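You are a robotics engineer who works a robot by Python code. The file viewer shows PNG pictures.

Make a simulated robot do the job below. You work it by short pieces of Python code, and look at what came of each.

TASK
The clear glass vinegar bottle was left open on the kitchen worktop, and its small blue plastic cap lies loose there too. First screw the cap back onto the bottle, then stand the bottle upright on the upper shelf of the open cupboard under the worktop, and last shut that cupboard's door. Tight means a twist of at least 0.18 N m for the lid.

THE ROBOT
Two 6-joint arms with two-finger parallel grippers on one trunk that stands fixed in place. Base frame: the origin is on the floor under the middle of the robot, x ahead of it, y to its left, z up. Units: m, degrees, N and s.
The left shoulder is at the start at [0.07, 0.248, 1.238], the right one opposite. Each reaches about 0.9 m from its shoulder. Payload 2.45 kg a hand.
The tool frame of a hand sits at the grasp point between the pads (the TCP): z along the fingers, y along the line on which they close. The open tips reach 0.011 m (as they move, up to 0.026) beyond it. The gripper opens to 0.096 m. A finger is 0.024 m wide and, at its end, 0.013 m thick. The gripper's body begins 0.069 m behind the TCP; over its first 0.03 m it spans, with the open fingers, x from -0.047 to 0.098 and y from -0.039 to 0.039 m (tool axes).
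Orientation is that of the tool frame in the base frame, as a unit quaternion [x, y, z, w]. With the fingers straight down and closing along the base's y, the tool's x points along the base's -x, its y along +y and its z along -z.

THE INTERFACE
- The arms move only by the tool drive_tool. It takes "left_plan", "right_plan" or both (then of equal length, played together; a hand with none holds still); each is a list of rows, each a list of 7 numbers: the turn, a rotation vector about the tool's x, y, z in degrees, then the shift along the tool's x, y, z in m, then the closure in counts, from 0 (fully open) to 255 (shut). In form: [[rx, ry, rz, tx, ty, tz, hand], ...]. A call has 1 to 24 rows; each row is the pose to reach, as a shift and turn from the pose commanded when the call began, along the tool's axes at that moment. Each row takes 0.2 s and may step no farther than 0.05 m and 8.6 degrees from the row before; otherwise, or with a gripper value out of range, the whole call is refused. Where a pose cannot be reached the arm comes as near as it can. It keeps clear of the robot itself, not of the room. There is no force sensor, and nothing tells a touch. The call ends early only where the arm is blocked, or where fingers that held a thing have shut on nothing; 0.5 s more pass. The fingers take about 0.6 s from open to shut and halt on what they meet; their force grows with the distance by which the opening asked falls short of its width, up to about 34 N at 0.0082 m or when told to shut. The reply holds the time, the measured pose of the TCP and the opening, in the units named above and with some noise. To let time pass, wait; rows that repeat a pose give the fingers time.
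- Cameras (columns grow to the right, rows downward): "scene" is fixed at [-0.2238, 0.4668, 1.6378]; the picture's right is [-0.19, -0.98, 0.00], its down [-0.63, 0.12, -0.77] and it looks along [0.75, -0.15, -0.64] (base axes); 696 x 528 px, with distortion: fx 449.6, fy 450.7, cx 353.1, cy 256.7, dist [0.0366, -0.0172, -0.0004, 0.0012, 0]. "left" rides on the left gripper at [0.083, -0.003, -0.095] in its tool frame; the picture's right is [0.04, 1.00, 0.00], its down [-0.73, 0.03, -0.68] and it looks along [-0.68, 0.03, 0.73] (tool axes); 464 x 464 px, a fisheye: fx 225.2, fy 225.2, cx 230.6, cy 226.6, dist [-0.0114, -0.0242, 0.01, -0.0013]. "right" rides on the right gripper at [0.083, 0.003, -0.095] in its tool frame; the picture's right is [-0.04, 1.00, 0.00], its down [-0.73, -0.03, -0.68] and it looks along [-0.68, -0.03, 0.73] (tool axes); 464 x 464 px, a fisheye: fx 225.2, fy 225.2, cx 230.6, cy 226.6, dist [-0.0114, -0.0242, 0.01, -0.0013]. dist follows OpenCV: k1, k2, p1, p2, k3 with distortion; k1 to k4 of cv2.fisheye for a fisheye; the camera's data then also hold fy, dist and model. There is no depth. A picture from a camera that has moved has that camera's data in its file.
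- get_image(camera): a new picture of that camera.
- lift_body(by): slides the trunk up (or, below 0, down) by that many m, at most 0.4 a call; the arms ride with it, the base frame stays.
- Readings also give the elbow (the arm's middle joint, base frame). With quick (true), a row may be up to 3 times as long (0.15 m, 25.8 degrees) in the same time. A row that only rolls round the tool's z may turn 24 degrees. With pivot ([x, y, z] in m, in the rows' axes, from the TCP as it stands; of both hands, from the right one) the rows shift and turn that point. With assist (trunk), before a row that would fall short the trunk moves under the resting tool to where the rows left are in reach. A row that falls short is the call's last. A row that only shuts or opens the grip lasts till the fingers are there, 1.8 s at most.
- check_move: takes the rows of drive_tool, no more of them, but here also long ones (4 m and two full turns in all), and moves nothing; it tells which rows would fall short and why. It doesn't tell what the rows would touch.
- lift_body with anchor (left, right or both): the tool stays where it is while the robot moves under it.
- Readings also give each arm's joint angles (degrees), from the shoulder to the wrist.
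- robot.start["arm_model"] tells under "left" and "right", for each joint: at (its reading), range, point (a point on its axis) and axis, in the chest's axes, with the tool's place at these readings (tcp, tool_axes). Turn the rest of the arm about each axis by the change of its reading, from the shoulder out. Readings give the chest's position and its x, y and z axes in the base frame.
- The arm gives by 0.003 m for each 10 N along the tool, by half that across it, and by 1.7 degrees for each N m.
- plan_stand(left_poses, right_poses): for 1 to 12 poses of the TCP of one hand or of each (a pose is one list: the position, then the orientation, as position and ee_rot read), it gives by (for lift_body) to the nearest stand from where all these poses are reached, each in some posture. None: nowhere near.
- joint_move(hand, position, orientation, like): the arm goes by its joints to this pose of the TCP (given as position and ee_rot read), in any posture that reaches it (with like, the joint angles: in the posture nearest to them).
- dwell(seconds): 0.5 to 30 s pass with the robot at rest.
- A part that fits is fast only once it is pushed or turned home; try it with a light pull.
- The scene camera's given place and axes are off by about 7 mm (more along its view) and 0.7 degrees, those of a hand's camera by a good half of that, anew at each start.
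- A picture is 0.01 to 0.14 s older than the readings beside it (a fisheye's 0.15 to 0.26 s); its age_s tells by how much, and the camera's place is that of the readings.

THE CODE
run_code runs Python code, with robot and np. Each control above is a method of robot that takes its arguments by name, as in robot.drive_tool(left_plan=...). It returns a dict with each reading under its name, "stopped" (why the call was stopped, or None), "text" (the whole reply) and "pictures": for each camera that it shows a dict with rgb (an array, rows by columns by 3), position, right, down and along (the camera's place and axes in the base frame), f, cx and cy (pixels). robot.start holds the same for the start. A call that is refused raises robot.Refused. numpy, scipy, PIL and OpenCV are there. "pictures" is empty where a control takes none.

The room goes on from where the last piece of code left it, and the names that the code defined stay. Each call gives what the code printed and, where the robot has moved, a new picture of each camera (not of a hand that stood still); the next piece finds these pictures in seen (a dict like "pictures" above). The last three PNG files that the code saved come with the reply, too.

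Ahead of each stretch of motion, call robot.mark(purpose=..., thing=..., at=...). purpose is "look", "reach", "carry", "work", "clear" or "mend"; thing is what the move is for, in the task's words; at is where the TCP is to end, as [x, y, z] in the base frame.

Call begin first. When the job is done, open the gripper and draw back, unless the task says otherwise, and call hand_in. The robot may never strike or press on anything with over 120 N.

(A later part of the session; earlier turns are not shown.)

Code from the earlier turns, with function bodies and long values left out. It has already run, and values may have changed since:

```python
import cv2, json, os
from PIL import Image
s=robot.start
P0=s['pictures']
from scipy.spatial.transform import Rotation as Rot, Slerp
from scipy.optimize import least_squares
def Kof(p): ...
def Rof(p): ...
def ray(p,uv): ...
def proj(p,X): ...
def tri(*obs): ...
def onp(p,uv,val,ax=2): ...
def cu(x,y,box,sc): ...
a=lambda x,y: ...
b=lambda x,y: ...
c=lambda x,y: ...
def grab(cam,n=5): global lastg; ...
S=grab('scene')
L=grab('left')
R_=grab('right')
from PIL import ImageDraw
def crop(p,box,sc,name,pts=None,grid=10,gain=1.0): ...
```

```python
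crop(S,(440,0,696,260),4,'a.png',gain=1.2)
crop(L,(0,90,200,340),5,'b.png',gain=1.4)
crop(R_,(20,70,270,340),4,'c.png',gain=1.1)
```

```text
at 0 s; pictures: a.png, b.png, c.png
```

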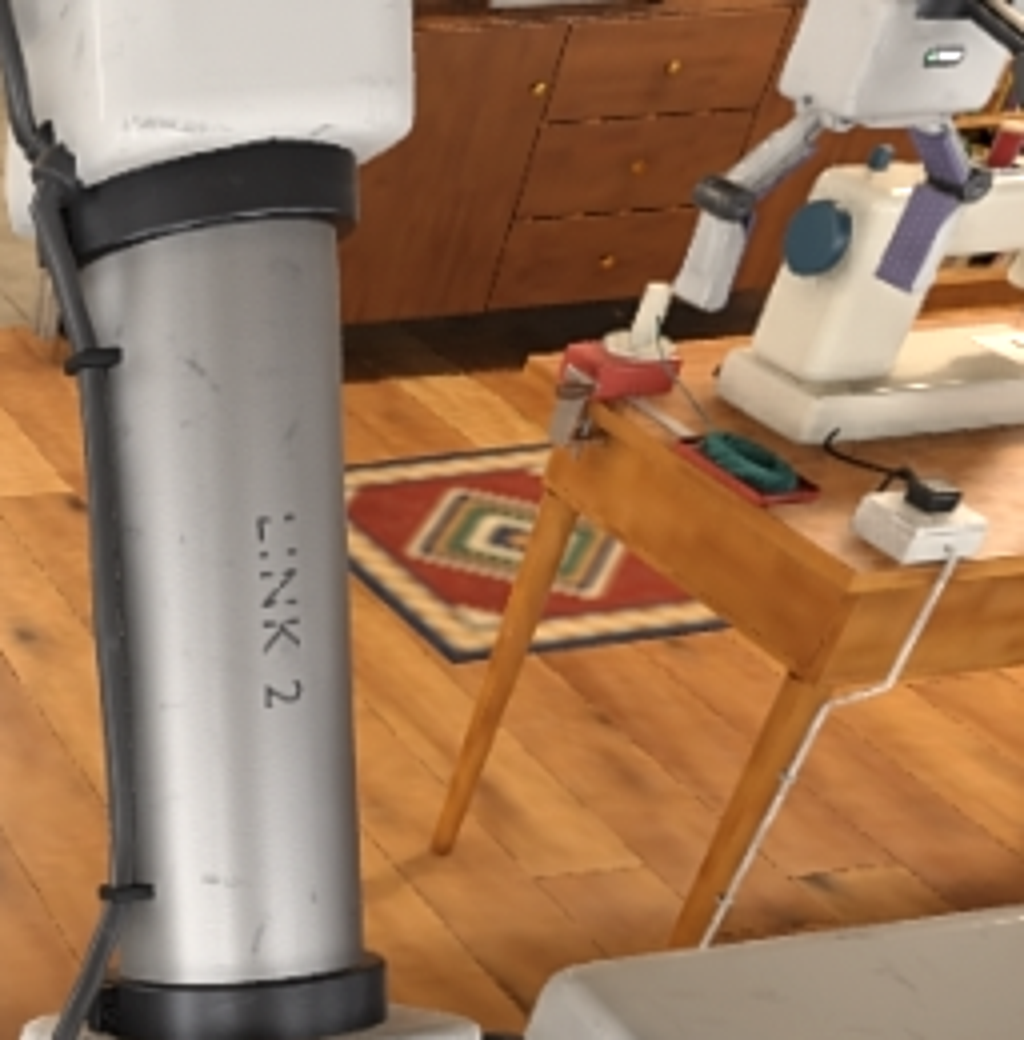

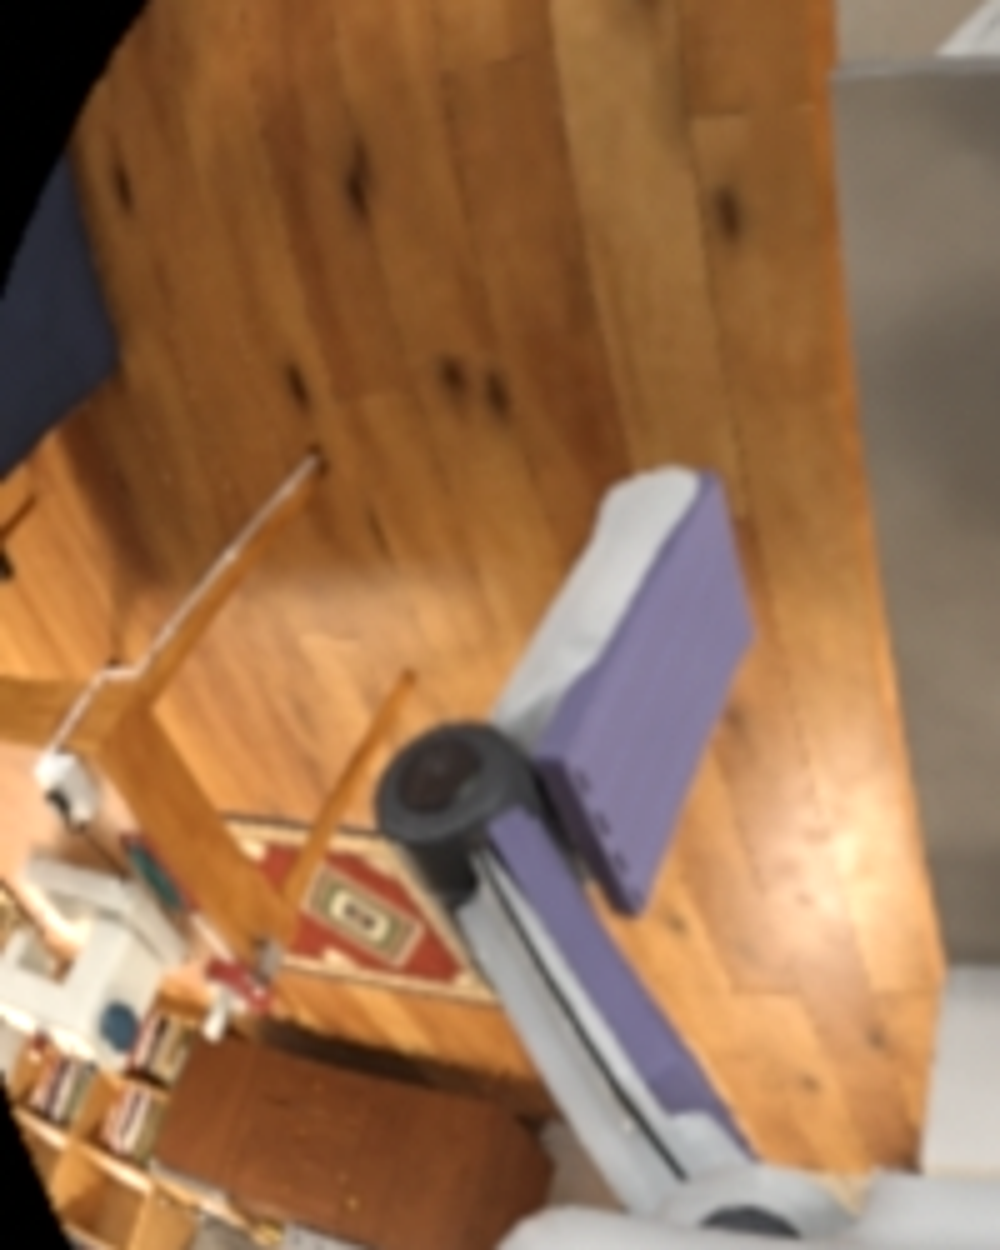

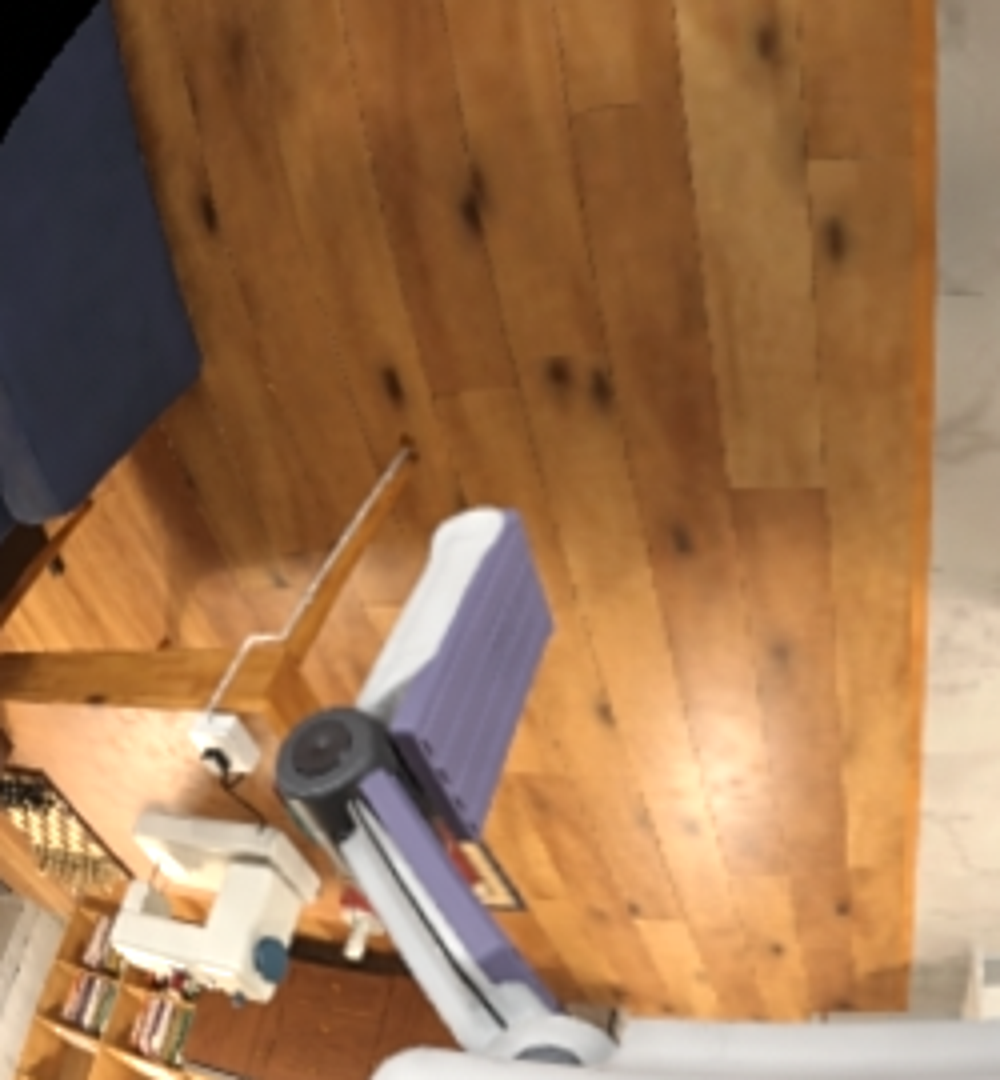

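```python
def mk(p,o,sc): return lambda x,y:(p,np.array(cu(x,y,o,sc)))
A0=mk(S,(270,120),6);A1=mk(S,(280,320),4);A2=mk(S,(440,0),4);A3=mk(S,(330,0),8);A4=mk(S,(90,240),3)
B0=mk(L,(170,70),5);B1=mk(L,(120,0),5);B2=mk(L,(70,160),4);B3=mk(L,(0,90),5);B4=mk(L,(270,20),5)
C0=mk(R_,(280,60),5);C1=mk(R_,(210,0),5);C2=mk(R_,(70,160),4);C3=mk(R_,(20,70),4)
# name: (obs, z or None, sigma)
PT={'cross':([A1(163,675),B1(749,281),C1(674,330)],0,.5),
'seam':([A1(802,548),B1(236,278),C1(220,276)],0,.7),
'led':([A1(1066,755),B1(134,42),C1(202,28)],None,.4),
'foot':([A1(491,420),B1(441,399),C1(421,414)],0,.6),
'k1':([A1(972,338),B1(40,425),C3(767,42)],0,.9),
'k2':([B3(728,212),C3(834,239)],0,.6),'k3':([B3(452,376),C3(559,373)],0,.5),'k4':([B3(497,395),C3(601,387)],0,.5),
'k5':([B3(296,386),C3(392,385)],0,.5),'k6':([B3(122,185),C3(207,211)],0,.6),
'k7':([A3(535,935),B2(367,587),C2(576,589)],0,.5),'k8':([A3(380,1080),B2(420,549),C2(643,547)],0,.6),
'leg':([A2(441,852),B3(411,675)],0,.8),'wheel':([A2(815,238),B3(119,1026),C3(269,958)],None,.7),
'cord':([A2(889,686),B3(104,675),C3(249,639)],None,.6),
'wc':([A0(966,783),B1(232,528),C0(460,265)],None,.7),'wb':([A0(634,109),B2(477,492)],None,.6),
'dc':([A1(123,400),B1(762,430),C1(722,470)],None,.6),'do':([B1(1076,221),C1(943,305)],None,.6),
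'cap':([A0(210,648),B0(674,499)],None,.5),'mouth':([A0(561,205),B0(393,733),C0(879,703)],None,.8),'jar':([A0(279,135),B0(500,1012),C0(700,917)],None,.5)}
def pose(r,h): return np.array(r[h+'_position']),Rot.from_quat(r[h+'_ee_rot']).as_matrix()
TL=pose(s,'left');TR=pose(s,'right')
# nominal mounts
MT={}
for h,p,T in (('left',L,TL),('right',R_,TR)):
    MT[h]=(T[1].T@(p['position']-T[0]),T[1].T@Rof(p)); print(h,MT[h])
# gripper features: (obs, tool pose, feature, sx, sy)
GF=[(B2(293,99),TL,0,1,-1),(B2(324,226),TL,0,-1,-1),(B2(990,126),TL,0,1,1),(B2(949,246),TL,0,-1,1),
(C2(316,150),TR,0,1,-1),(C2(354,266),TR,0,-1,-1),(C2(978,134),TR,0,1,1),(C2(949,256),TR,0,-1,1),
(A3(698,998),TL,0,1,-1),(A3(670,962),TL,0,-1,-1),(A3(295,1036),TL,0,1,1),(A2(912,293),TR,0,1,-1),(A2(876,274),TR,0,-1,-1),
(B2(70,343),TL,1,1,-1),(B2(1200,371),TL,1,1,1),(C2(122,387),TR,1,1,-1),(C2(1177,366),TR,1,1,1),(A3(243,840),TL,1,1,1),(A3(765,797),TL,1,1,-1)]
CI={'scene':0,'left':1,'right':2}
def cor(p,cal=None):
    cal=CAL if cal is None else cal
    d=cal[CI[p['cam']]]; q=dict(p); R0=Rof(p); R1=R0@Rot.from_rotvec(d[3:]).as_matrix()
    q['position']=p['position']+R0@d[:3]; q['right'],q['down'],q['along']=R1.T
    return q
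def bundle():
    global CAL,XP,GP
    names=list(PT)
    x0=np.r_[np.zeros(18),[.011,.048,.011,.014,.06,-.035],np.concatenate([tri(*PT[n][0])[0] for n in names])]
    def res(x,v=False):
        cal=x[:18].reshape(3,6);g=x[18:24].reshape(2,3);X=x[24:].reshape(-1,3);r=[]
        r+=list((cal/np.array([[.005,.005,.009,.009,.009,.009],[.003,.003,.004,.005,.005,.005],[.003,.003,.004,.005,.005,.005]])).ravel())
        r+=list((g[0]-[.0115,.048,.011])/[.001,.0004,.0008])
        for n,Xi in zip(names,X):
            ob,z,sg=PT[n]
            e=np.concatenate([proj(cor(p,cal),Xi)[0]-uv for p,uv in ob]); r+=list(e/sg)
            if z is not None:r.append((Xi[2]-z)/.002)
            if v:print(n,Xi,e.round(1))
        for (p,uv),T,f,sx,sy in GF:
            e=proj(cor(p,cal),T[0]+T[1]@(g[f]*[sx,sy,1]))[0]-uv; r+=list(e/.7)
            if v:print('g',p['cam'],f,e.round(1))
        return np.array(r)
    o=least_squares(res,x0,loss='soft_l1',f_scale=2,x_scale=.01);res(o.x,True)
    CAL=o.x[:18].reshape(3,6);GP=o.x[18:24];XP=dict(zip(names,o.x[24:].reshape(-1,3)))
    print(CAL,GP,o.cost)
bundle()
```

```text
left (array([ 0.0817, -0.0048, -0.095 ]), array([[ 0.0383, -0.732 , -0.6802],
       [ 0.9993,  0.0279,  0.0262],
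       [-0.0003, -0.6808,  0.7326]]))
right (array([ 0.0818,  0.0038, -0.0935]), array([[-0.0423, -0.7358, -0.6758],
       [ 0.9991, -0.0318, -0.0278],
       [-0.001 , -0.6763,  0.7366]]))
cross [ 0.4388  0.4585 -0.0001] [ 0.1  0.   0.1  0.1  0.2 -0. ]
seam [ 0.4393 -0.1236 -0.0001] [-0.7 -0.1 -0.8 -0.2 -0.2 -0.5]
led [ 0.1653 -0.1544  0.2565] [-0.1 -0.  -0.1 -0.1 -0.1 -0. ]
foot [0.6092 0.1191 0.0003] [-0.4 -0.  -0.1  0.  -0.5 -0.3]
k1 [ 0.6024 -0.3752  0.0002] [0.1 0.3 0.1 0.5 0.1 0.1]
k2 [ 0.9376 -0.2883 -0.0001] [-0.1  0.1  0.1 -0.1]
k3 [ 1.1526 -0.7933  0.0001] [ 0.1  0.  -0.1 -0. ]
k4 [ 1.1904 -0.7185 -0.    ] [-0.1 -0.2  0.1  0.2]
k5 [ 1.1366 -1.1414  0.0001] [ 0.1 -0.  -0.1 -0. ]
k6 [ 0.6951 -1.4563  0.    ] [ 0.1  0.1 -0.1 -0.1]
k7 [ 3.2887 -0.5865 -0.0001] [ 0.3 -0.1  0.3 -0.   0.3  0. ]
k8 [ 2.9903 -0.3476 -0.    ] [0.3 0.3 0.2 0.6 0.1 0.1]
leg [ 1.7758 -1.1443 -0.0001] [-0.2 -0.3 -0.3 -0.5]
wheel [ 1.61   -1.2035  0.9426] [0.2 0.1 0.  0.  0.2 0.2]
cord [ 1.245  -1.1928  0.5881] [-0.2  0.  -0.1 -0.1 -0.4  0.1]
wc [0.5818 0.1162 0.8941] [ 0.9  2.9 -0.2  0.1  1.1  2.8]
wb [1.189  0.1211 0.9075] [-0.4 -0.2 -0.4 -0.3]
dc [0.6093 0.4627 0.1547] [0.2 0.1 0.3 0.1 0.  0.1]
do [0.2936 0.7652 0.1731] [ 0.  -0.1 -0.1  0.1]
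cap [0.7056 0.4189 0.9249] [-0. -0. -0. -0.]
mouth [0.6688 0.276  1.1391] [ 0.2 -0.1  0.2 -0.1 -0.1  0.1]
jar [0.9059 0.355  1.055 ] [ 0.2  0.2  0.2  0.3 -0.1 -0.1]
g left 0 [0.2 0.1]
g left 0 [-0.3  0.3]
g left 0 [-0.2 -0.6]
g left 0 [-0.   0.2]
g right 0 [0.2 0.2]
g right 0 [-0.1  0.1]
g right 0 [-0.4 -0.3]
g right 0 [-0.  -0.9]
g scene 0 [-0.3  0. ]
g scene 0 [-0.4 -0.7]
g scene 0 [-0.2 -0. ]
g scene 0 [-0.5 -0.9]
g scene 0 [ 0.2 -0.3]
g left 1 [ 0.3 -0.5]
g left 1 [0.1 0.4]
g right 1 [-0.   0.2]
g right 1 [0.2 0.1]
g scene 1 [0.3 0.3]
g scene 1 [0.3 0.1]
[[-0.0062  0.001   0.008  -0.0249 -0.0026 -0.0028]
 [ 0.0017  0.0006  0.0073 -0.0046  0.0029 -0.0029]
 [-0.0005 -0.0007 -0.0013 -0.0032 -0.0019 -0.0081]] [ 0.0117  0.0486  0.0108  0.013   0.0607 -0.0364] 32.22709228252612
at 0 s; pictures: none, as the robot has not moved
```

```python
PT['wc']=([A0(966,783),B1(232,530),C0(484,279)],None,.8)
import io,contextlib
with contextlib.redirect_stdout(io.StringIO()): bundle()
print(CAL); 
for n in ['wc','wb','cap','mouth','jar','dc','do','foot']:print(n,XP[n])
Sc,Lc,Rc=cor(S),cor(L),cor(R_)
def op(ob,val,ax=2): return onp(cor(ob[0]),ob[1],val,ax)
def tr(*obs): return tri(*[(cor(p),uv) for p,uv in obs])
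print('wt front',op(A4(0,165),.907),op(A4(1022,32),.907), 'lower',op(A4(610,114),.585,0))
print('shelf front top')
for x in (.625,.64,.66,.68): print(x,op(A4(322,369),x,0),op(A4(634,320),x,0),op(A4(634,331),x,0))
print('side panel front edge',op(A4(236,163),.627,0),op(A4(323,385),.627,0),op(A4(391,572),.627,0))
print('closed door edge',op(A4(610,114),.609,0),op(A4(663,540),.609,0))
print('shelf/side line',[op(A4(340,152),z) for z in (.48,.5,.52)])
print('hinge low',tr(A4(376,560),B1(1075,478),C1(958,525)))
print('hinge up',tr(A4(246,235),B4(638,542)))
print('handle top',tr(A4(665,140),B1(923,530)),'bot',tr(A4(680,272),B1(835,470)))
for z in (.85,.86,.87): print('door top',z,op(A4(121,503),z),op(A4(146,499),z),op(A4(188,170),z),op(A4(208,168),z), op(B4(757,541),z),op(B4(803,352),z))
def circ(c,r,n=40):
    t=np.linspace(0,2*np.pi,n,endpoint=False);return np.array(c)+r*np.stack([np.cos(t),np.sin(t),0*t],1)
bx,by=XP['mouth'][:2]
W=np.vstack([circ([bx,by,.912],.031),circ([bx,by,1.04],.031),circ(XP['mouth'],.0125,16),circ(XP['cap'],.015,16),circ([*XP['cap'][:2],.907],.015,16)])
crop(S,(280,140,400,260),8,'a.png',proj(Sc,W))
crop(L,(210,120,330,240),8,'b.png',proj(Lc,W),gain=1.3)
crop(R_,(384,130,464,220),10,'c.png',proj(Rc,W))
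```

```text
[[-0.0066  0.0007  0.0089 -0.0249 -0.002  -0.0029]
 [ 0.0018  0.0005  0.0075 -0.0047  0.0024 -0.003 ]
 [-0.0004 -0.0008 -0.0011 -0.0032 -0.0025 -0.0085]]
wc [0.5793 0.12   0.906 ]
wb [1.1882 0.1209 0.908 ]
cap [0.7055 0.4186 0.9252]
mouth [0.669  0.2759 1.139 ]
jar [0.906  0.3547 1.0548]
dc [0.6097 0.4619 0.1549]
do [0.2936 0.7656 0.1709]
foot [0.6096 0.1183 0.0003]
wt front [0.5778 0.909  0.907 ] [0.5783 0.1217 0.907 ] lower [0.585  0.4642 0.8699]
shelf front top
0.625 [0.625  0.7623 0.5501] [0.625  0.4646 0.5498] [0.625  0.4659 0.5325]
0.64 [0.64   0.7675 0.5308] [0.64   0.4644 0.5305] [0.64   0.4658 0.5129]
0.66 [0.66   0.7744 0.5051] [0.66   0.4643 0.5048] [0.66   0.4656 0.4868]
0.68 [0.68   0.7813 0.4794] [0.68   0.4641 0.4791] [0.68   0.4655 0.4606]
side panel front edge [0.627  0.7686 0.8308] [0.627  0.7674 0.5229] [0.627  0.7707 0.163 ]
closed door edge [0.609  0.4639 0.8471] [0.609  0.4617 0.1565]
shelf/side line [array([0.9916, 0.7803, 0.48  ]), array([0.9706, 0.775 , 0.5   ]), array([0.9496, 0.7696, 0.52  ])]
hinge low (array([0.5875, 0.7665, 0.258 ]), array([0.0018, 0.0012, 0.0029]))
hinge up (array([0.5808, 0.7635, 0.7889]), array([0.0043, 0.0043]))
handle top (array([0.5779, 0.4209, 0.838 ]), array([0.0014, 0.0014])) bot (array([0.5772, 0.4171, 0.6685]), array([0.0017, 0.0017]))
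door top 0.85 [0.3127 0.7988 0.85  ] [0.3125 0.7839 0.85  ] [0.6061 0.7977 0.85  ] [0.6053 0.7826 0.85  ] [0.5381 0.8025 0.85  ] [0.4085 0.8014 0.85  ]
door top 0.86 [0.3059 0.7947 0.86  ] [0.3057 0.7799 0.86  ] [0.5956 0.7935 0.86  ] [0.5948 0.7786 0.86  ] [0.537  0.7915 0.86  ] [0.4101 0.7904 0.86  ]
door top 0.87 [0.2992 0.7905 0.87  ] [0.299  0.7759 0.87  ] [0.585  0.7894 0.87  ] [0.5843 0.7746 0.87  ] [0.536  0.7805 0.87  ] [0.4116 0.7794 0.87  ]
at 0 s; pictures: a.png, b.png, c.png
```

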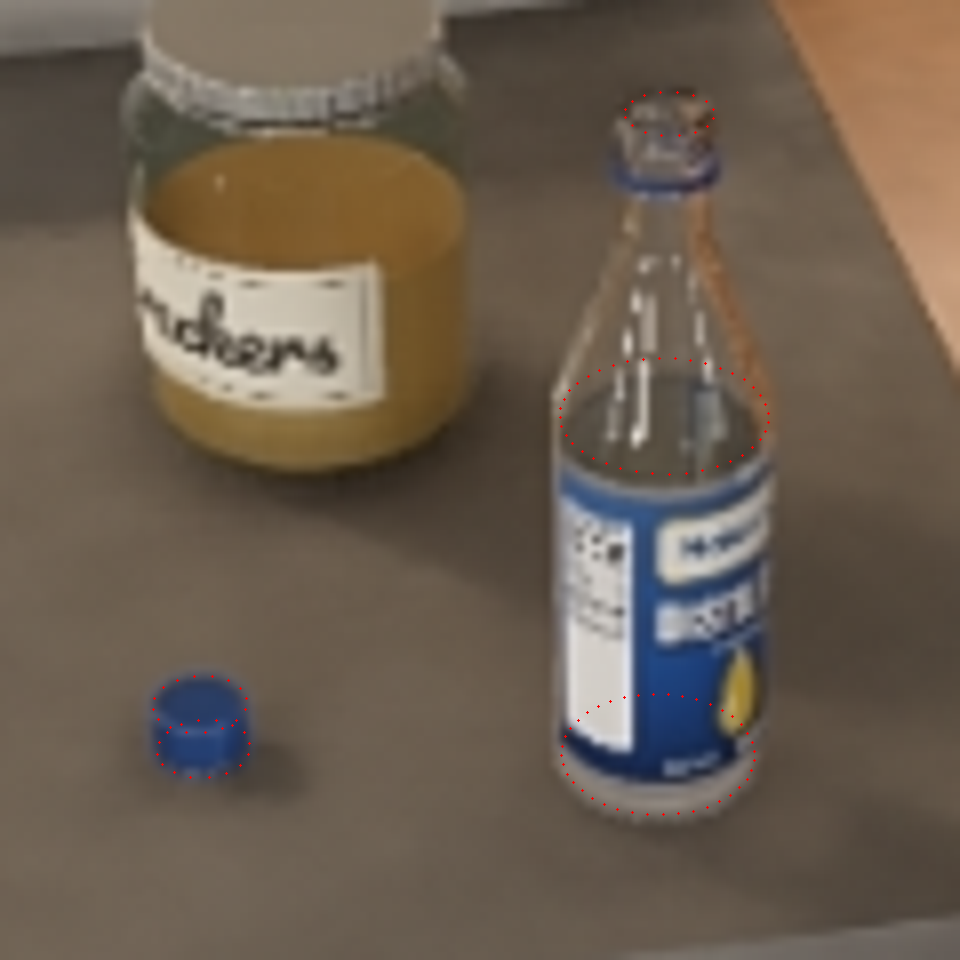

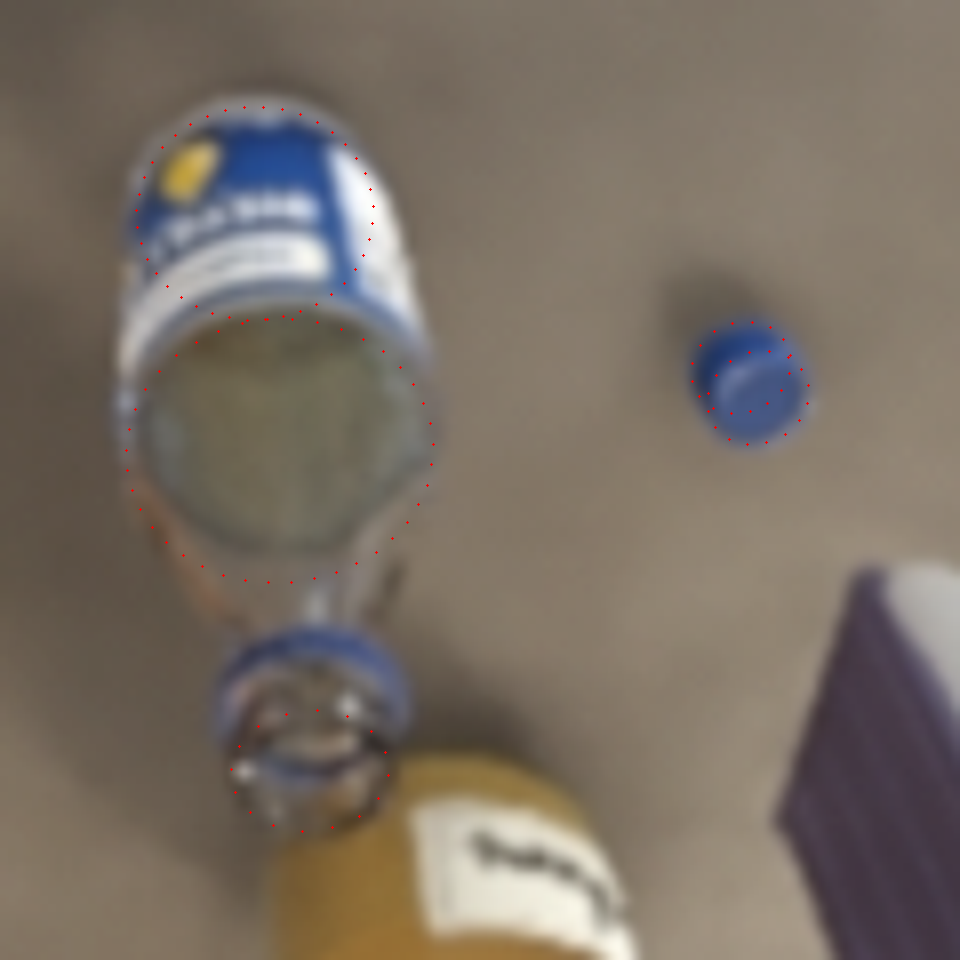

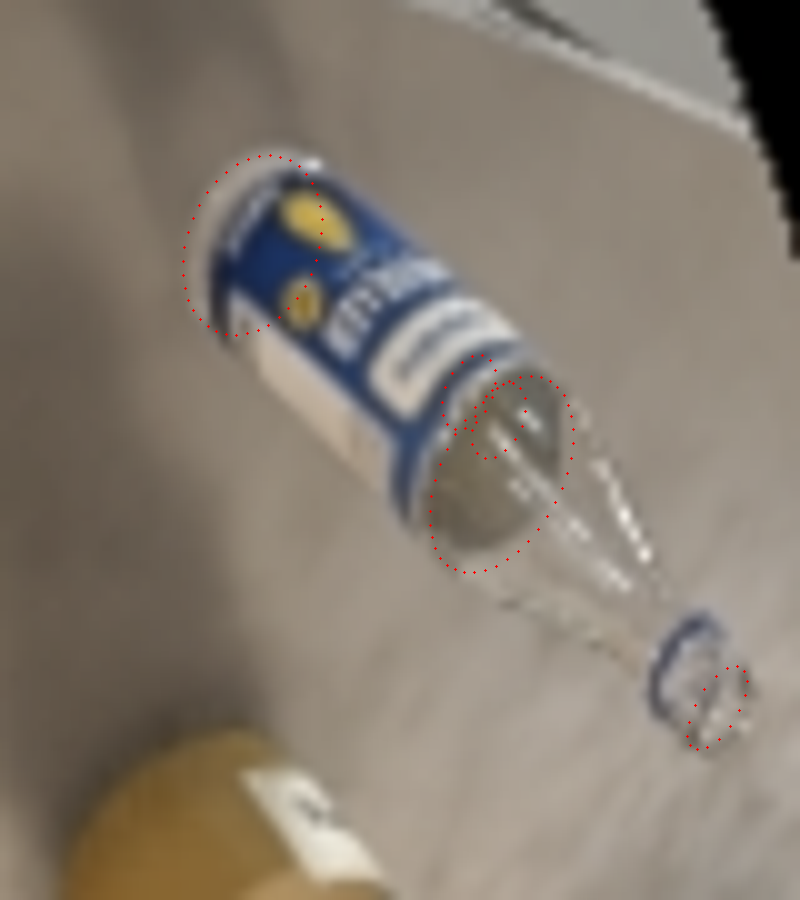

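```python
AM=s['arm_model']; IDX=[0,1,3,4,5,6]
CH=np.array(s['chest position']); CHR=np.array(s['chest axes']).T
def fk(h,q,chz=None):
    m=AM[h];R=np.eye(3);t=np.zeros(3);pts=[]
    for i in range(7):
        p=np.array(m['point'][i]);pts.append(R@p+t)
        if i==2: continue
        Ri=Rot.from_rotvec(np.array(m['axis'][i])*np.radians(q[i]-m['at'][i])).as_matrix()
        t=t+R@(p-Ri@p);R=R@Ri
    c=CH.copy()
    if chz is not None:c[2]=chz
    return c+CHR@(R@np.array(m['tcp'])+t),CHR@R@np.array(m['tool_axes']).T,c+np.array(pts)@CHR.T
def ik(h,P,Rm,q0,chz=None):
    rg=np.array(AM[h]['range'])[IDX]
    def f(x):
        q=np.zeros(7);q[IDX]=x;p,R,_=fk(h,q,chz);return np.r_[p-P,.2*Rot.from_matrix(Rm.T@R).as_rotvec()]
    o=least_squares(f,np.clip(np.array(q0,float)[IDX],rg[:,0]+.01,rg[:,1]-.01),bounds=(rg[:,0],rg[:,1]),max_nfev=60)
    q=np.zeros(7);q[IDX]=o.x;return q,np.linalg.norm(o.fun)
def allik(h,P,Rm,chz=None):
    out=[]
    for q4 in (-120,0,120):
        for q5 in (-50,50):
            for q6 in (-120,120):
                q,e=ik(h,np.array(P),Rm,[100,20,0,70,q4,q5,q6],chz)
                if e<1e-3 and not any(np.abs(q-o).max()<2 for o in out): out.append(q)
    return np.array(out).round(0)
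def Rdown(a): return Rot.from_euler('z',a,degrees=True).as_matrix()@np.diag([-1.,1,-1])
def Rside(yaw,pitch=0,roll=0):  # camera up at roll 0
    R0=np.array([[0,0,1.],[0,-1,0],[1,0,0]])
    return Rot.from_euler('ZY',[yaw,pitch],degrees=True).as_matrix()@R0@Rot.from_euler('z',roll,degrees=True).as_matrix()
print(fk('left',s['left_joint angles'])[:2])
for a_ in (0,120,150,160,170,180):
    print('cap',a_,allik('left',[.7055,.4186,.937],Rdown(a_)),'mouth',allik('left',[.669,.276,1.16],Rdown(a_)))
print('end',allik('left',[.669,.276,1.16],Rdown(-165)))
for yw in (30,45,60,70):
    print('right',yw,allik('right',[.669,.276,1.032],Rside(yw)))
```

```text
(array([0.5595, 0.2486, 1.2678]), array([[-1.    ,  0.    ,  0.0017],
       [ 0.    ,  1.    , -0.    ],
       [-0.0017, -0.    , -1.    ]]))
cap 0 [[101.  16.   0.  42.  -4. -59. -14.]] mouth [[132.   3.   0.  65.  -2. -66.  -1.]]
cap 120 [[101.  16.   0.  42.  -4. -59. 106.]] mouth [[132.   3.   0.  65.  -2. -66. 119.]]
cap 150 [[101.  16.   0.  42.  -4. -59. 136.]] mouth [[132.   3.   0.  65.  -2. -66. 149.]]
cap 160 [[101.  16.   0.  42.  -4. -59. 146.]] mouth [[132.   3.   0.  65.  -2. -66. 159.]]
cap 170 [[101.  16.   0.  42.  -4. -59. 156.]] mouth [[132.   3.   0.  65.  -2. -66. 169.]]
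cap 180 [[101.  16.   0.  42.  -4. -59. 166.]] mouth []
end [[ 132.    3.    0.   65.   -2.  -66. -166.]]
right 30 []
right 45 []
right 60 []
right 70 []
at 0 s; pictures: none, as the robot has not moved
```

```python
for chz in (1.2374,1.1):
  for roll in (0,180):
    for yw in (20,35,50,65,80):
        print('right',chz,roll,yw,allik('right',[.669,.276,1.032],Rside(yw,0,roll),chz).tolist(), 'p20',allik('right',[.669,.276,1.02],Rside(yw,20,roll),chz).tolist())
```

```text
right 1.2374 0 20 [] p20 []
right 1.2374 0 35 [] p20 []
right 1.2374 0 50 [] p20 []
right 1.2374 0 65 [] p20 []
right 1.2374 0 80 [] p20 []
right 1.2374 180 20 [] p20 []
right 1.2374 180 35 [] p20 []
right 1.2374 180 50 [] p20 []
right 1.2374 180 65 [] p20 []
right 1.2374 180 80 [] p20 []
right 1.1 0 20 [] p20 []
right 1.1 0 35 [] p20 []
right 1.1 0 50 [] p20 []
right 1.1 0 65 [] p20 []
right 1.1 0 80 [] p20 []
right 1.1 180 20 [] p20 []
right 1.1 180 35 [] p20 []
right 1.1 180 50 [] p20 []
right 1.1 180 65 [] p20 []
right 1.1 180 80 [] p20 []
at 0 s; pictures: none, as the robot has not moved
```

```python
for roll,pt in ((0,0),(0,12),(180,20),(180,30)):
    print('roll',roll,'pitch',pt)
    for nm,P,yw,chz in (('pre',[.59,.345,1.02],-40,None),('grasp',[.669,.276,1.0],-40,None),('tight',[.64,-.07,1.03],-70,None),('mid',[.52,.25,1.03],-30,None),('front',[.50,.6,1.03],5,None),('in',[.72,.61,.64],5,.87)):
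        print('  ',nm,allik('left',P,Rside(yw,pt,roll),chz).tolist())
print(allik('right',[.64,-.07,1.18],Rdown(0)),allik('right',[.64,-.07,1.25],Rdown(0)))
```

```text
roll 0 pitch 0
   pre [[113.0, 43.0, 0.0, 103.0, 99.0, -74.0, 2.0]]
   grasp [[105.0, 24.0, 0.0, 92.0, -64.0, 79.0, -172.0], [105.0, 24.0, 0.0, 92.0, 116.0, -79.0, 8.0]]
   tight [[106.0, -16.0, 0.0, 84.0, -55.0, 81.0, -160.0], [106.0, -16.0, 0.0, 84.0, 125.0, -81.0, 20.0]]
   mid [[112.0, 31.0, 0.0, 129.0, -57.0, 91.0, 157.0], [112.0, 31.0, 0.0, 129.0, 123.0, -91.0, -23.0]]
   front []
   in [[100.0, 41.0, 0.0, 68.0, -41.0, 62.0, -166.0], [100.0, 41.0, 0.0, 68.0, 139.0, -62.0, 14.0]]
roll 0 pitch 12
   pre [[121.0, 46.0, 0.0, 107.0, 96.0, -56.0, 4.0]]
   grasp [[111.0, 25.0, 0.0, 96.0, -67.0, 64.0, -170.0], [111.0, 25.0, 0.0, 96.0, 113.0, -64.0, 10.0]]
   tight [[112.0, -18.0, 0.0, 87.0, -59.0, 70.0, -156.0], [112.0, -18.0, 0.0, 87.0, 121.0, -70.0, 24.0]]
   mid [[120.0, 33.0, 0.0, 133.0, -52.0, 75.0, 156.0], [120.0, 33.0, 0.0, 133.0, 128.0, -75.0, -24.0]]
   front []
   in [[108.0, 43.0, 0.0, 71.0, -47.0, 46.0, -166.0], [108.0, 43.0, 0.0, 71.0, 133.0, -46.0, 14.0]]
roll 180 pitch 20
   pre [[126.0, 46.0, 0.0, 108.0, -85.0, 44.0, 6.0]]
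   grasp [[115.0, 24.0, 0.0, 97.0, -69.0, 54.0, 12.0], [115.0, 24.0, 0.0, 97.0, 111.0, -54.0, -168.0]]
   tight [[116.0, -19.0, 0.0, 88.0, -63.0, 62.0, 29.0], [116.0, -19.0, 0.0, 88.0, 117.0, -63.0, -151.0]]
   mid [[125.0, 33.0, 0.0, 134.0, -46.0, 64.0, -24.0], [125.0, 33.0, 0.0, 135.0, 134.0, -64.0, 156.0]]
   front []
   in [[112.0, 43.0, 0.0, 72.0, -51.0, 35.0, 16.0], [112.0, 43.0, 0.0, 72.0, 129.0, -35.0, -164.0]]
roll 180 pitch 30
   pre [[130.0, 44.0, 0.0, 109.0, -88.0, 32.0, 11.0], [130.0, 44.0, 0.0, 109.0, 92.0, -32.0, -169.0]]
   grasp [[119.0, 23.0, 0.0, 98.0, -74.0, 42.0, 18.0], [119.0, 23.0, 0.0, 98.0, 106.0, -42.0, -162.0]]
   tight [[119.0, -21.0, 0.0, 88.0, 110.0, -54.0, -143.0], [119.0, -21.0, 0.0, 88.0, -70.0, 54.0, 37.0]]
   mid [[131.0, 31.0, 0.0, 135.0, -39.0, 51.0, -23.0], [131.0, 31.0, 0.0, 135.0, 141.0, -51.0, 157.0]]
   front []
   in [[115.0, 43.0, 0.0, 70.0, -63.0, 22.0, 28.0], [115.0, 43.0, 0.0, 70.0, 117.0, -22.0, -152.0]]
[[135. -19.   0.  64.  14. -70.   9.]] [[138. -18.   0.  56.  13. -80.  10.]]
at 0 s; pictures: none, as the robot has not moved
```

```python
def mount(h,pit=42.85):
    c,sn=np.cos(np.radians(pit)),np.sin(np.radians(pit))
    Z=Rot.from_euler('z',-2.3 if h=='left' else 2.3,degrees=True).as_matrix()
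    return Z@np.array([.083,0,-.095]),Z@np.array([[0,1,0],[-c,0,-sn],[-sn,0,c]]).T
def toolof(p):
    m,M=mount(p['cam']);R=Rot.from_matrix(Rof(p)).as_matrix()@M.T;return p['position']-R@m,R
TL2,TR2=toolof(L),toolof(R_);print(TL2,TR2)
GF=[(ob,TL2 if T is TL else TR2,f,sx,sy) for ob,T,f,sx,sy in GF]
with contextlib.redirect_stdout(io.StringIO()): bundle()
print(CAL,GP)
for n in ['wc','wb','cap','mouth','jar']:print(n,XP[n])
CMD={'left':(TL2[0].copy(),TL2[1].copy()),'right':(TR2[0].copy(),TR2[1].copy())}
LOG=[]
def rows(h,ps):
    p0,R0=CMD[h]
    return [[*np.degrees(Rot.from_matrix(R0.T@R).as_rotvec()).tolist(),*(R0.T@(np.array(p)-p0)).tolist(),float(g)] for p,R,g in ps]
def steps(h,ps):
    q=[CMD[h]]+[x[:2] for x in ps]
    return max(np.linalg.norm(np.array(a[0])-b[0]) for a,b in zip(q,q[1:])),max(np.degrees(Rot.from_matrix(a[1].T@b[1]).magnitude()) for a,b in zip(q,q[1:]))
def chk(**k):
    for h in k: print(h,len(k[h]),'steps',steps(h,k[h]))
    print(robot.check_move(**{h+'_plan':rows(h,ps) for h,ps in k.items()})['text'])
def rep(r,hs):
    print('t',r['clock'],'stopped',r['stopped'],'chest',r['chest position'])
    for h in hs:
        p,R=pose(r,h)
        print(h,p,'err',p-CMD[h][0],np.degrees(Rot.from_matrix(R@CMD[h][1].T).as_rotvec()).round(2),'w',r[h+'_grip_width'],'q',r[h+'_joint angles'])
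def go(**k):
    global last
    last=robot.drive_tool(**{h+'_plan':rows(h,ps) for h,ps in k.items()})
    for h,ps in k.items(): CMD[h]=(np.array(ps[-1][0],float),ps[-1][1])
    LOG.append(last);rep(last,k)
    if last['stopped']:print(last['text'])
    return last
def bez(P,t):
    P=[np.array(x,float) for x in P]
    while len(P)>1:P=[a+(b-a)*t for a,b in zip(P,P[1:])]
    return P[0]
def sl(R0,R1,t): return R0@Rot.from_rotvec(np.clip(t,0,1)*Rot.from_matrix(R0.T@R1).as_rotvec()).as_matrix()
def ease(n,a=.2):
    t=(np.arange(n)+.5)/n;v=np.minimum(1,np.minimum(t,1-t)/a);return np.cumsum(v)/v.sum()
def path(h,ctrl,R1,g0,g1,n,a=.2):
    p0,R0=CMD[h];return [(bez([p0]+list(ctrl),t),sl(R0,R1,t),round(g0+(g1-g0)*t)) for t in ease(n,a)]
cx,cy=XP['cap'][:2]
ps=path('left',[[cx,cy+.01,1.27],[cx,cy,.995]],Rdown(135),0,100,20,.15)
chk(left=ps)
for p,R,g in ps:
    c=p+R@[.09,0,-.09];print(p,c,round(np.hypot(*(c[:2]-XP['mouth'][:2])),3))
```

```text
(array([0.5641, 0.2471, 1.2657]), array([[-1.    , -0.0002, -0.0051],
       [-0.0001,  1.    , -0.0017],
       [ 0.0051, -0.0017, -1.    ]])) (array([ 0.5644, -0.2486,  1.3224]), array([[-1.    ,  0.0001, -0.005 ],
       [ 0.0001,  1.    , -0.0008],
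       [ 0.005 , -0.0008, -1.    ]]))
[[-0.0048 -0.0009  0.0126 -0.0248 -0.0032 -0.0003]
 [-0.0001  0.0013  0.0087 -0.0058  0.0037 -0.0008]
 [-0.0001 -0.0017  0.0011 -0.0043 -0.002  -0.0063]] [ 0.0117  0.0484  0.0108  0.013   0.0605 -0.0361]
wc [0.5808 0.1196 0.9065]
wb [1.1912 0.1194 0.9073]
cap [0.7071 0.4173 0.9264]
mouth [0.6703 0.2745 1.1391]
jar [0.9067 0.3531 1.0557]
left 20 steps (np.float64(0.0285925082395355), np.float64(7.940687181264346))
every row is in reach
[0.5669 0.2506 1.2657] [0.4774 0.2487 1.3562] 0.195
[0.5751 0.2609 1.2656] [0.486  0.2528 1.356 ] 0.186
[0.5883 0.2774 1.2643] [0.5006 0.259  1.3547] 0.17
[0.6031 0.296  1.2609] [0.5188 0.2656 1.3513] 0.152
[0.6169 0.3132 1.2556] [0.5377 0.2715 1.346 ] 0.133
[0.6298 0.3292 1.2484] [0.5571 0.2768 1.3388] 0.113
[0.6417 0.3438 1.2392] [0.5769 0.2819 1.3296] 0.094
[0.6525 0.3571 1.2281] [0.5969 0.2868 1.3185] 0.074
[0.6624 0.3691 1.2151] [0.6171 0.2917 1.3054] 0.056
[0.6713 0.3798 1.2002] [0.6371 0.2969 1.2905] 0.04
[0.6792 0.3891 1.1833] [0.6568 0.3022 1.2735] 0.031
[0.6862 0.3972 1.1645] [0.6759 0.308  1.2547] 0.034
[0.6921 0.4039 1.1437] [0.6943 0.3141 1.2339] 0.046
[0.697  0.4093 1.121 ] [0.7116 0.3206 1.2112] 0.062
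[0.701  0.4134 1.0964] [0.7277 0.3275 1.1865] 0.078
[0.704  0.4162 1.0698] [0.7422 0.3348 1.1599] 0.094
[0.706  0.4176 1.0414] [0.7551 0.3423 1.1314] 0.109
[0.7068 0.4178 1.0161] [0.7643 0.3486 1.1062] 0.12
[0.7071 0.4175 1.0004] [0.7692 0.3524 1.0904] 0.126
[0.7071 0.4173 0.995 ] [0.7707 0.3537 1.085 ] 0.128
at 0 s; pictures: scene
```

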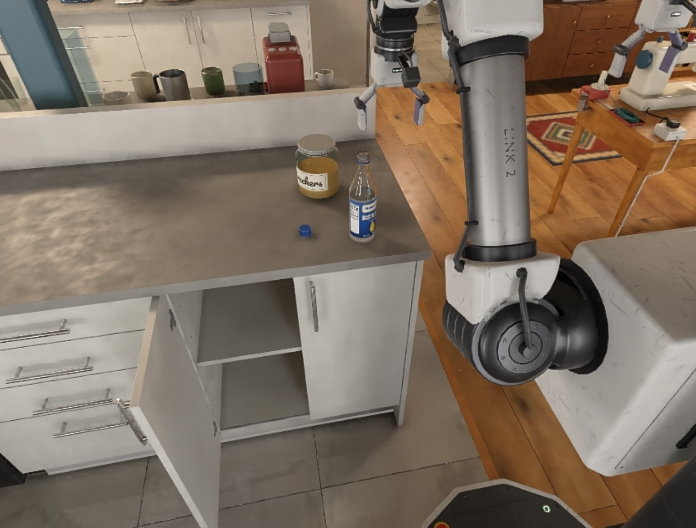

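```python
robot.mark(purpose='reach',thing='blue cap',at=[float(cx),float(cy),.937])
go(left=ps)
L1=grab('left',3);S1=grab('scene',3);T1=toolof(L1);print(T1[0]-CMD['left'][0],np.degrees(Rot.from_matrix(T1[1]@CMD['left'][1].T).as_rotvec()))
bx,by=XP['mouth'][:2]
W=np.vstack([circ(XP['cap'],.015,24),circ([*XP['cap'][:2],.907],.015,24)])
crop(L1,(130,100,330,300),5,'a.png',proj(cor(L1),W),gain=1.3)
crop(S1,(250,100,400,260),6,'b.png')
```

```text
t 5.2 stopped None chest [0.0056, 0.0014, 1.2382]
left [0.7072 0.4192 0.9957] err [0.0001 0.0019 0.0007] [-0.04 -0.11 -0.18] w 0.059 q [109.5, 16.2, 0.0, 47.8, -5.9, -60.9, 122.5]
[-0.0003 -0.0007  0.0015] [-0.2489 -0.0319 -0.1001]
at 5 s; pictures: scene, left, a.png, b.png
```

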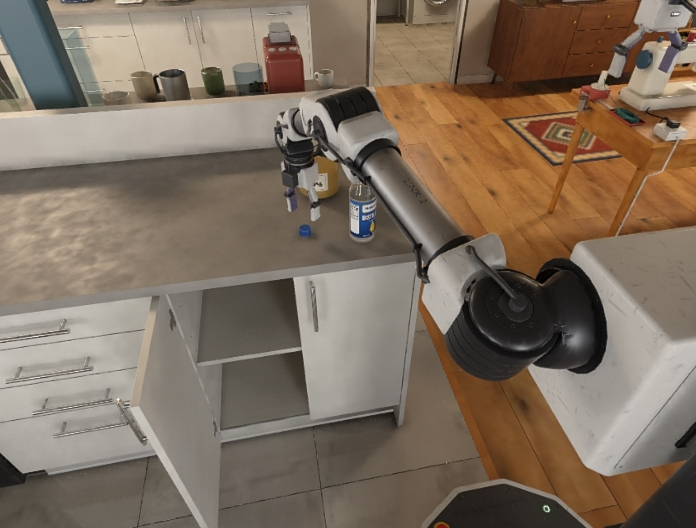

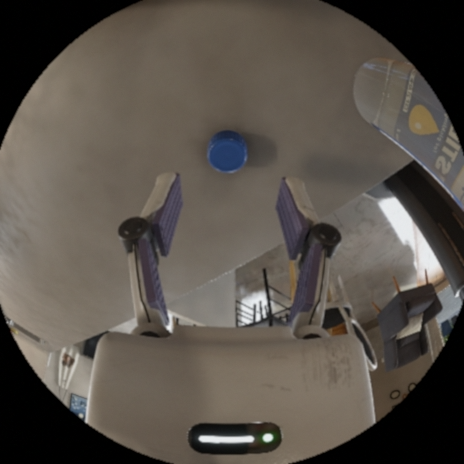

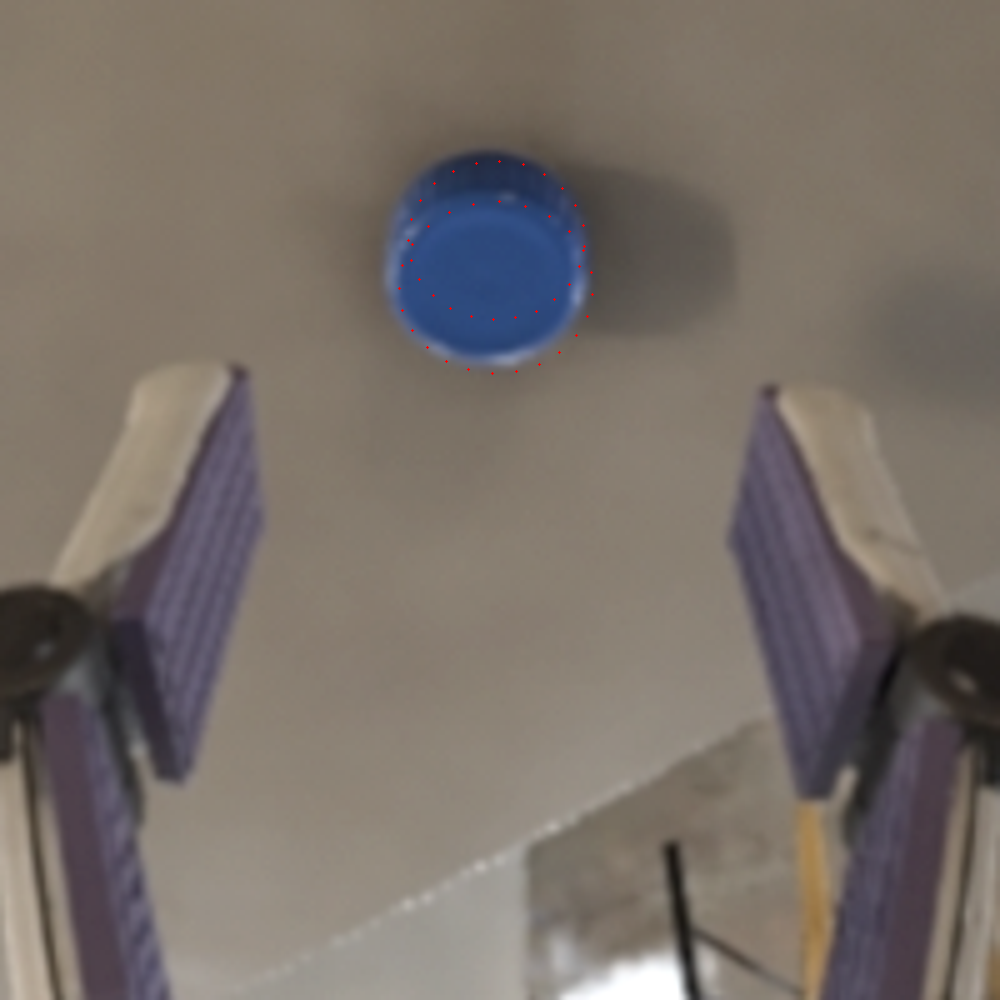

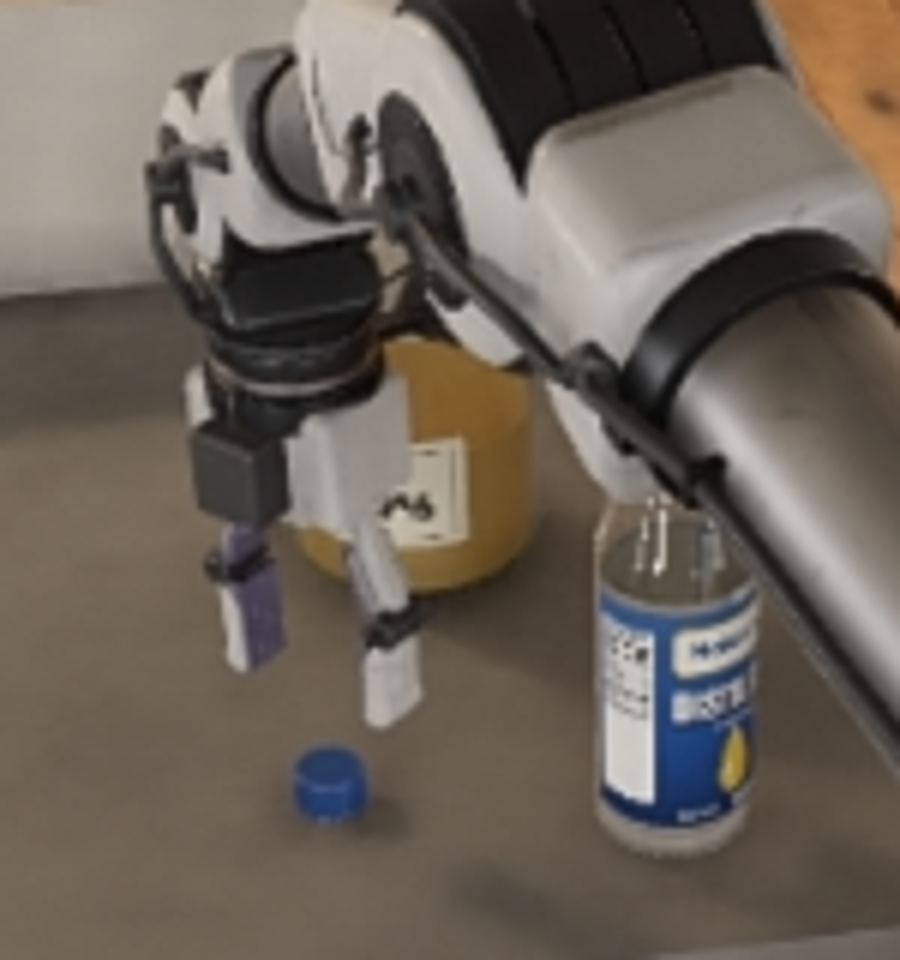

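```python
from scipy.ndimage import map_coordinates, gaussian_filter
from scipy.spatial import ConvexHull
def intool(p,uv,T,val,ax):
    o,d=ray(cor(p),uv);o=T[1].T@(o-T[0]);d=T[1].T@d;return o+d*(val-o[ax])/d[ax]
a1=mk(L1,(130,100),5);s1=mk(S1,(250,100),6)
print('box',[intool(*s1(x,y),T1,0,1) for x,y in ((238,470),(195,505),(255,527))])
for uv,y in (((244,368),-.0297),((266,522),-.0297),((762,388),.0297),((727,538),.0297)): print('tip',intool(*a1(*uv),T1,y,1))
print('tip scene',tr(s1(251,672),a1(266,522)),intool(*s1(251,672),T1,-.0297,1))
def blue(p): 
    f=p['rgb'].astype(float);return f[...,2]-f[...,0]
def edges(p,c,r0,r1,angs=None):
    B=blue(p);out=[]
    for a in np.radians(np.arange(0,360,10) if angs is None else angs):
        rr=np.arange(r0,r1,.1);u=c[0]+rr*np.cos(a);v=c[1]+rr*np.sin(a)
        b=map_coordinates(B,[v,u],order=3);g=-np.gradient(gaussian_filter(b,5));i=np.argmax(g);out.append((u[i],v[i]))
    return np.array(out)
def sil(pc,pts,E):
    h=ConvexHull(proj(pc,pts));return (E@h.equations[:,:2].T+h.equations[:,2]).max(1)
EC=[]
for p,r0,r1 in ((S,3,10),(L,4,11),(L1,15,26)):
    c=proj(cor(p),XP['cap']-[0,0,.009])[0]-(np.array([2,2]) if p is L1 else 0);EC.append((p,edges(p,c,r0,r1)))
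def capm(x): return np.vstack([circ([x[0],x[1],x[2]],x[4],60),circ([x[0],x[1],x[3]-.001],x[4],60),circ([x[0],x[1],x[3]],x[4]-.001,60)])
o=least_squares(lambda x:np.concatenate([sil(cor(p),capm(x),E) for p,E in EC]),[cx,cy,.907,.926,.015],x_scale=.001,loss='soft_l1',f_scale=.3);print(o.x,o.fun.reshape(3,-1).std(1))
CAP=o.x
crop(L1,(190,115,270,190),10,'a.png',np.vstack([proj(cor(L1),capm(o.x)[:120:2])]),gain=1.5)
crop(S1,(265,130,345,245),9,'b.png',gain=1.5)
crop(S1,(590,0,696,90),9,'c.png',gain=1.5)
```

```text
box [array([-0.0363,  0.    , -0.0946]), array([-0.0614,  0.    , -0.0924]), array([-0.0306,  0.    , -0.0664])]
tip [ 0.0132 -0.0297  0.0203]
tip [-0.0112 -0.0297  0.0233]
tip [0.0121 0.0297 0.0219]
tip [-0.0117  0.0297  0.0238]
tip scene (array([0.7193, 0.4459, 0.9718]), array([0.0004, 0.0004])) [-0.0113 -0.0297  0.0253]
[0.709  0.4177 0.9087 0.9239 0.0159] [0.2544 0.4305 0.2227]
at 5 s; pictures: a.png, b.png, c.png
```

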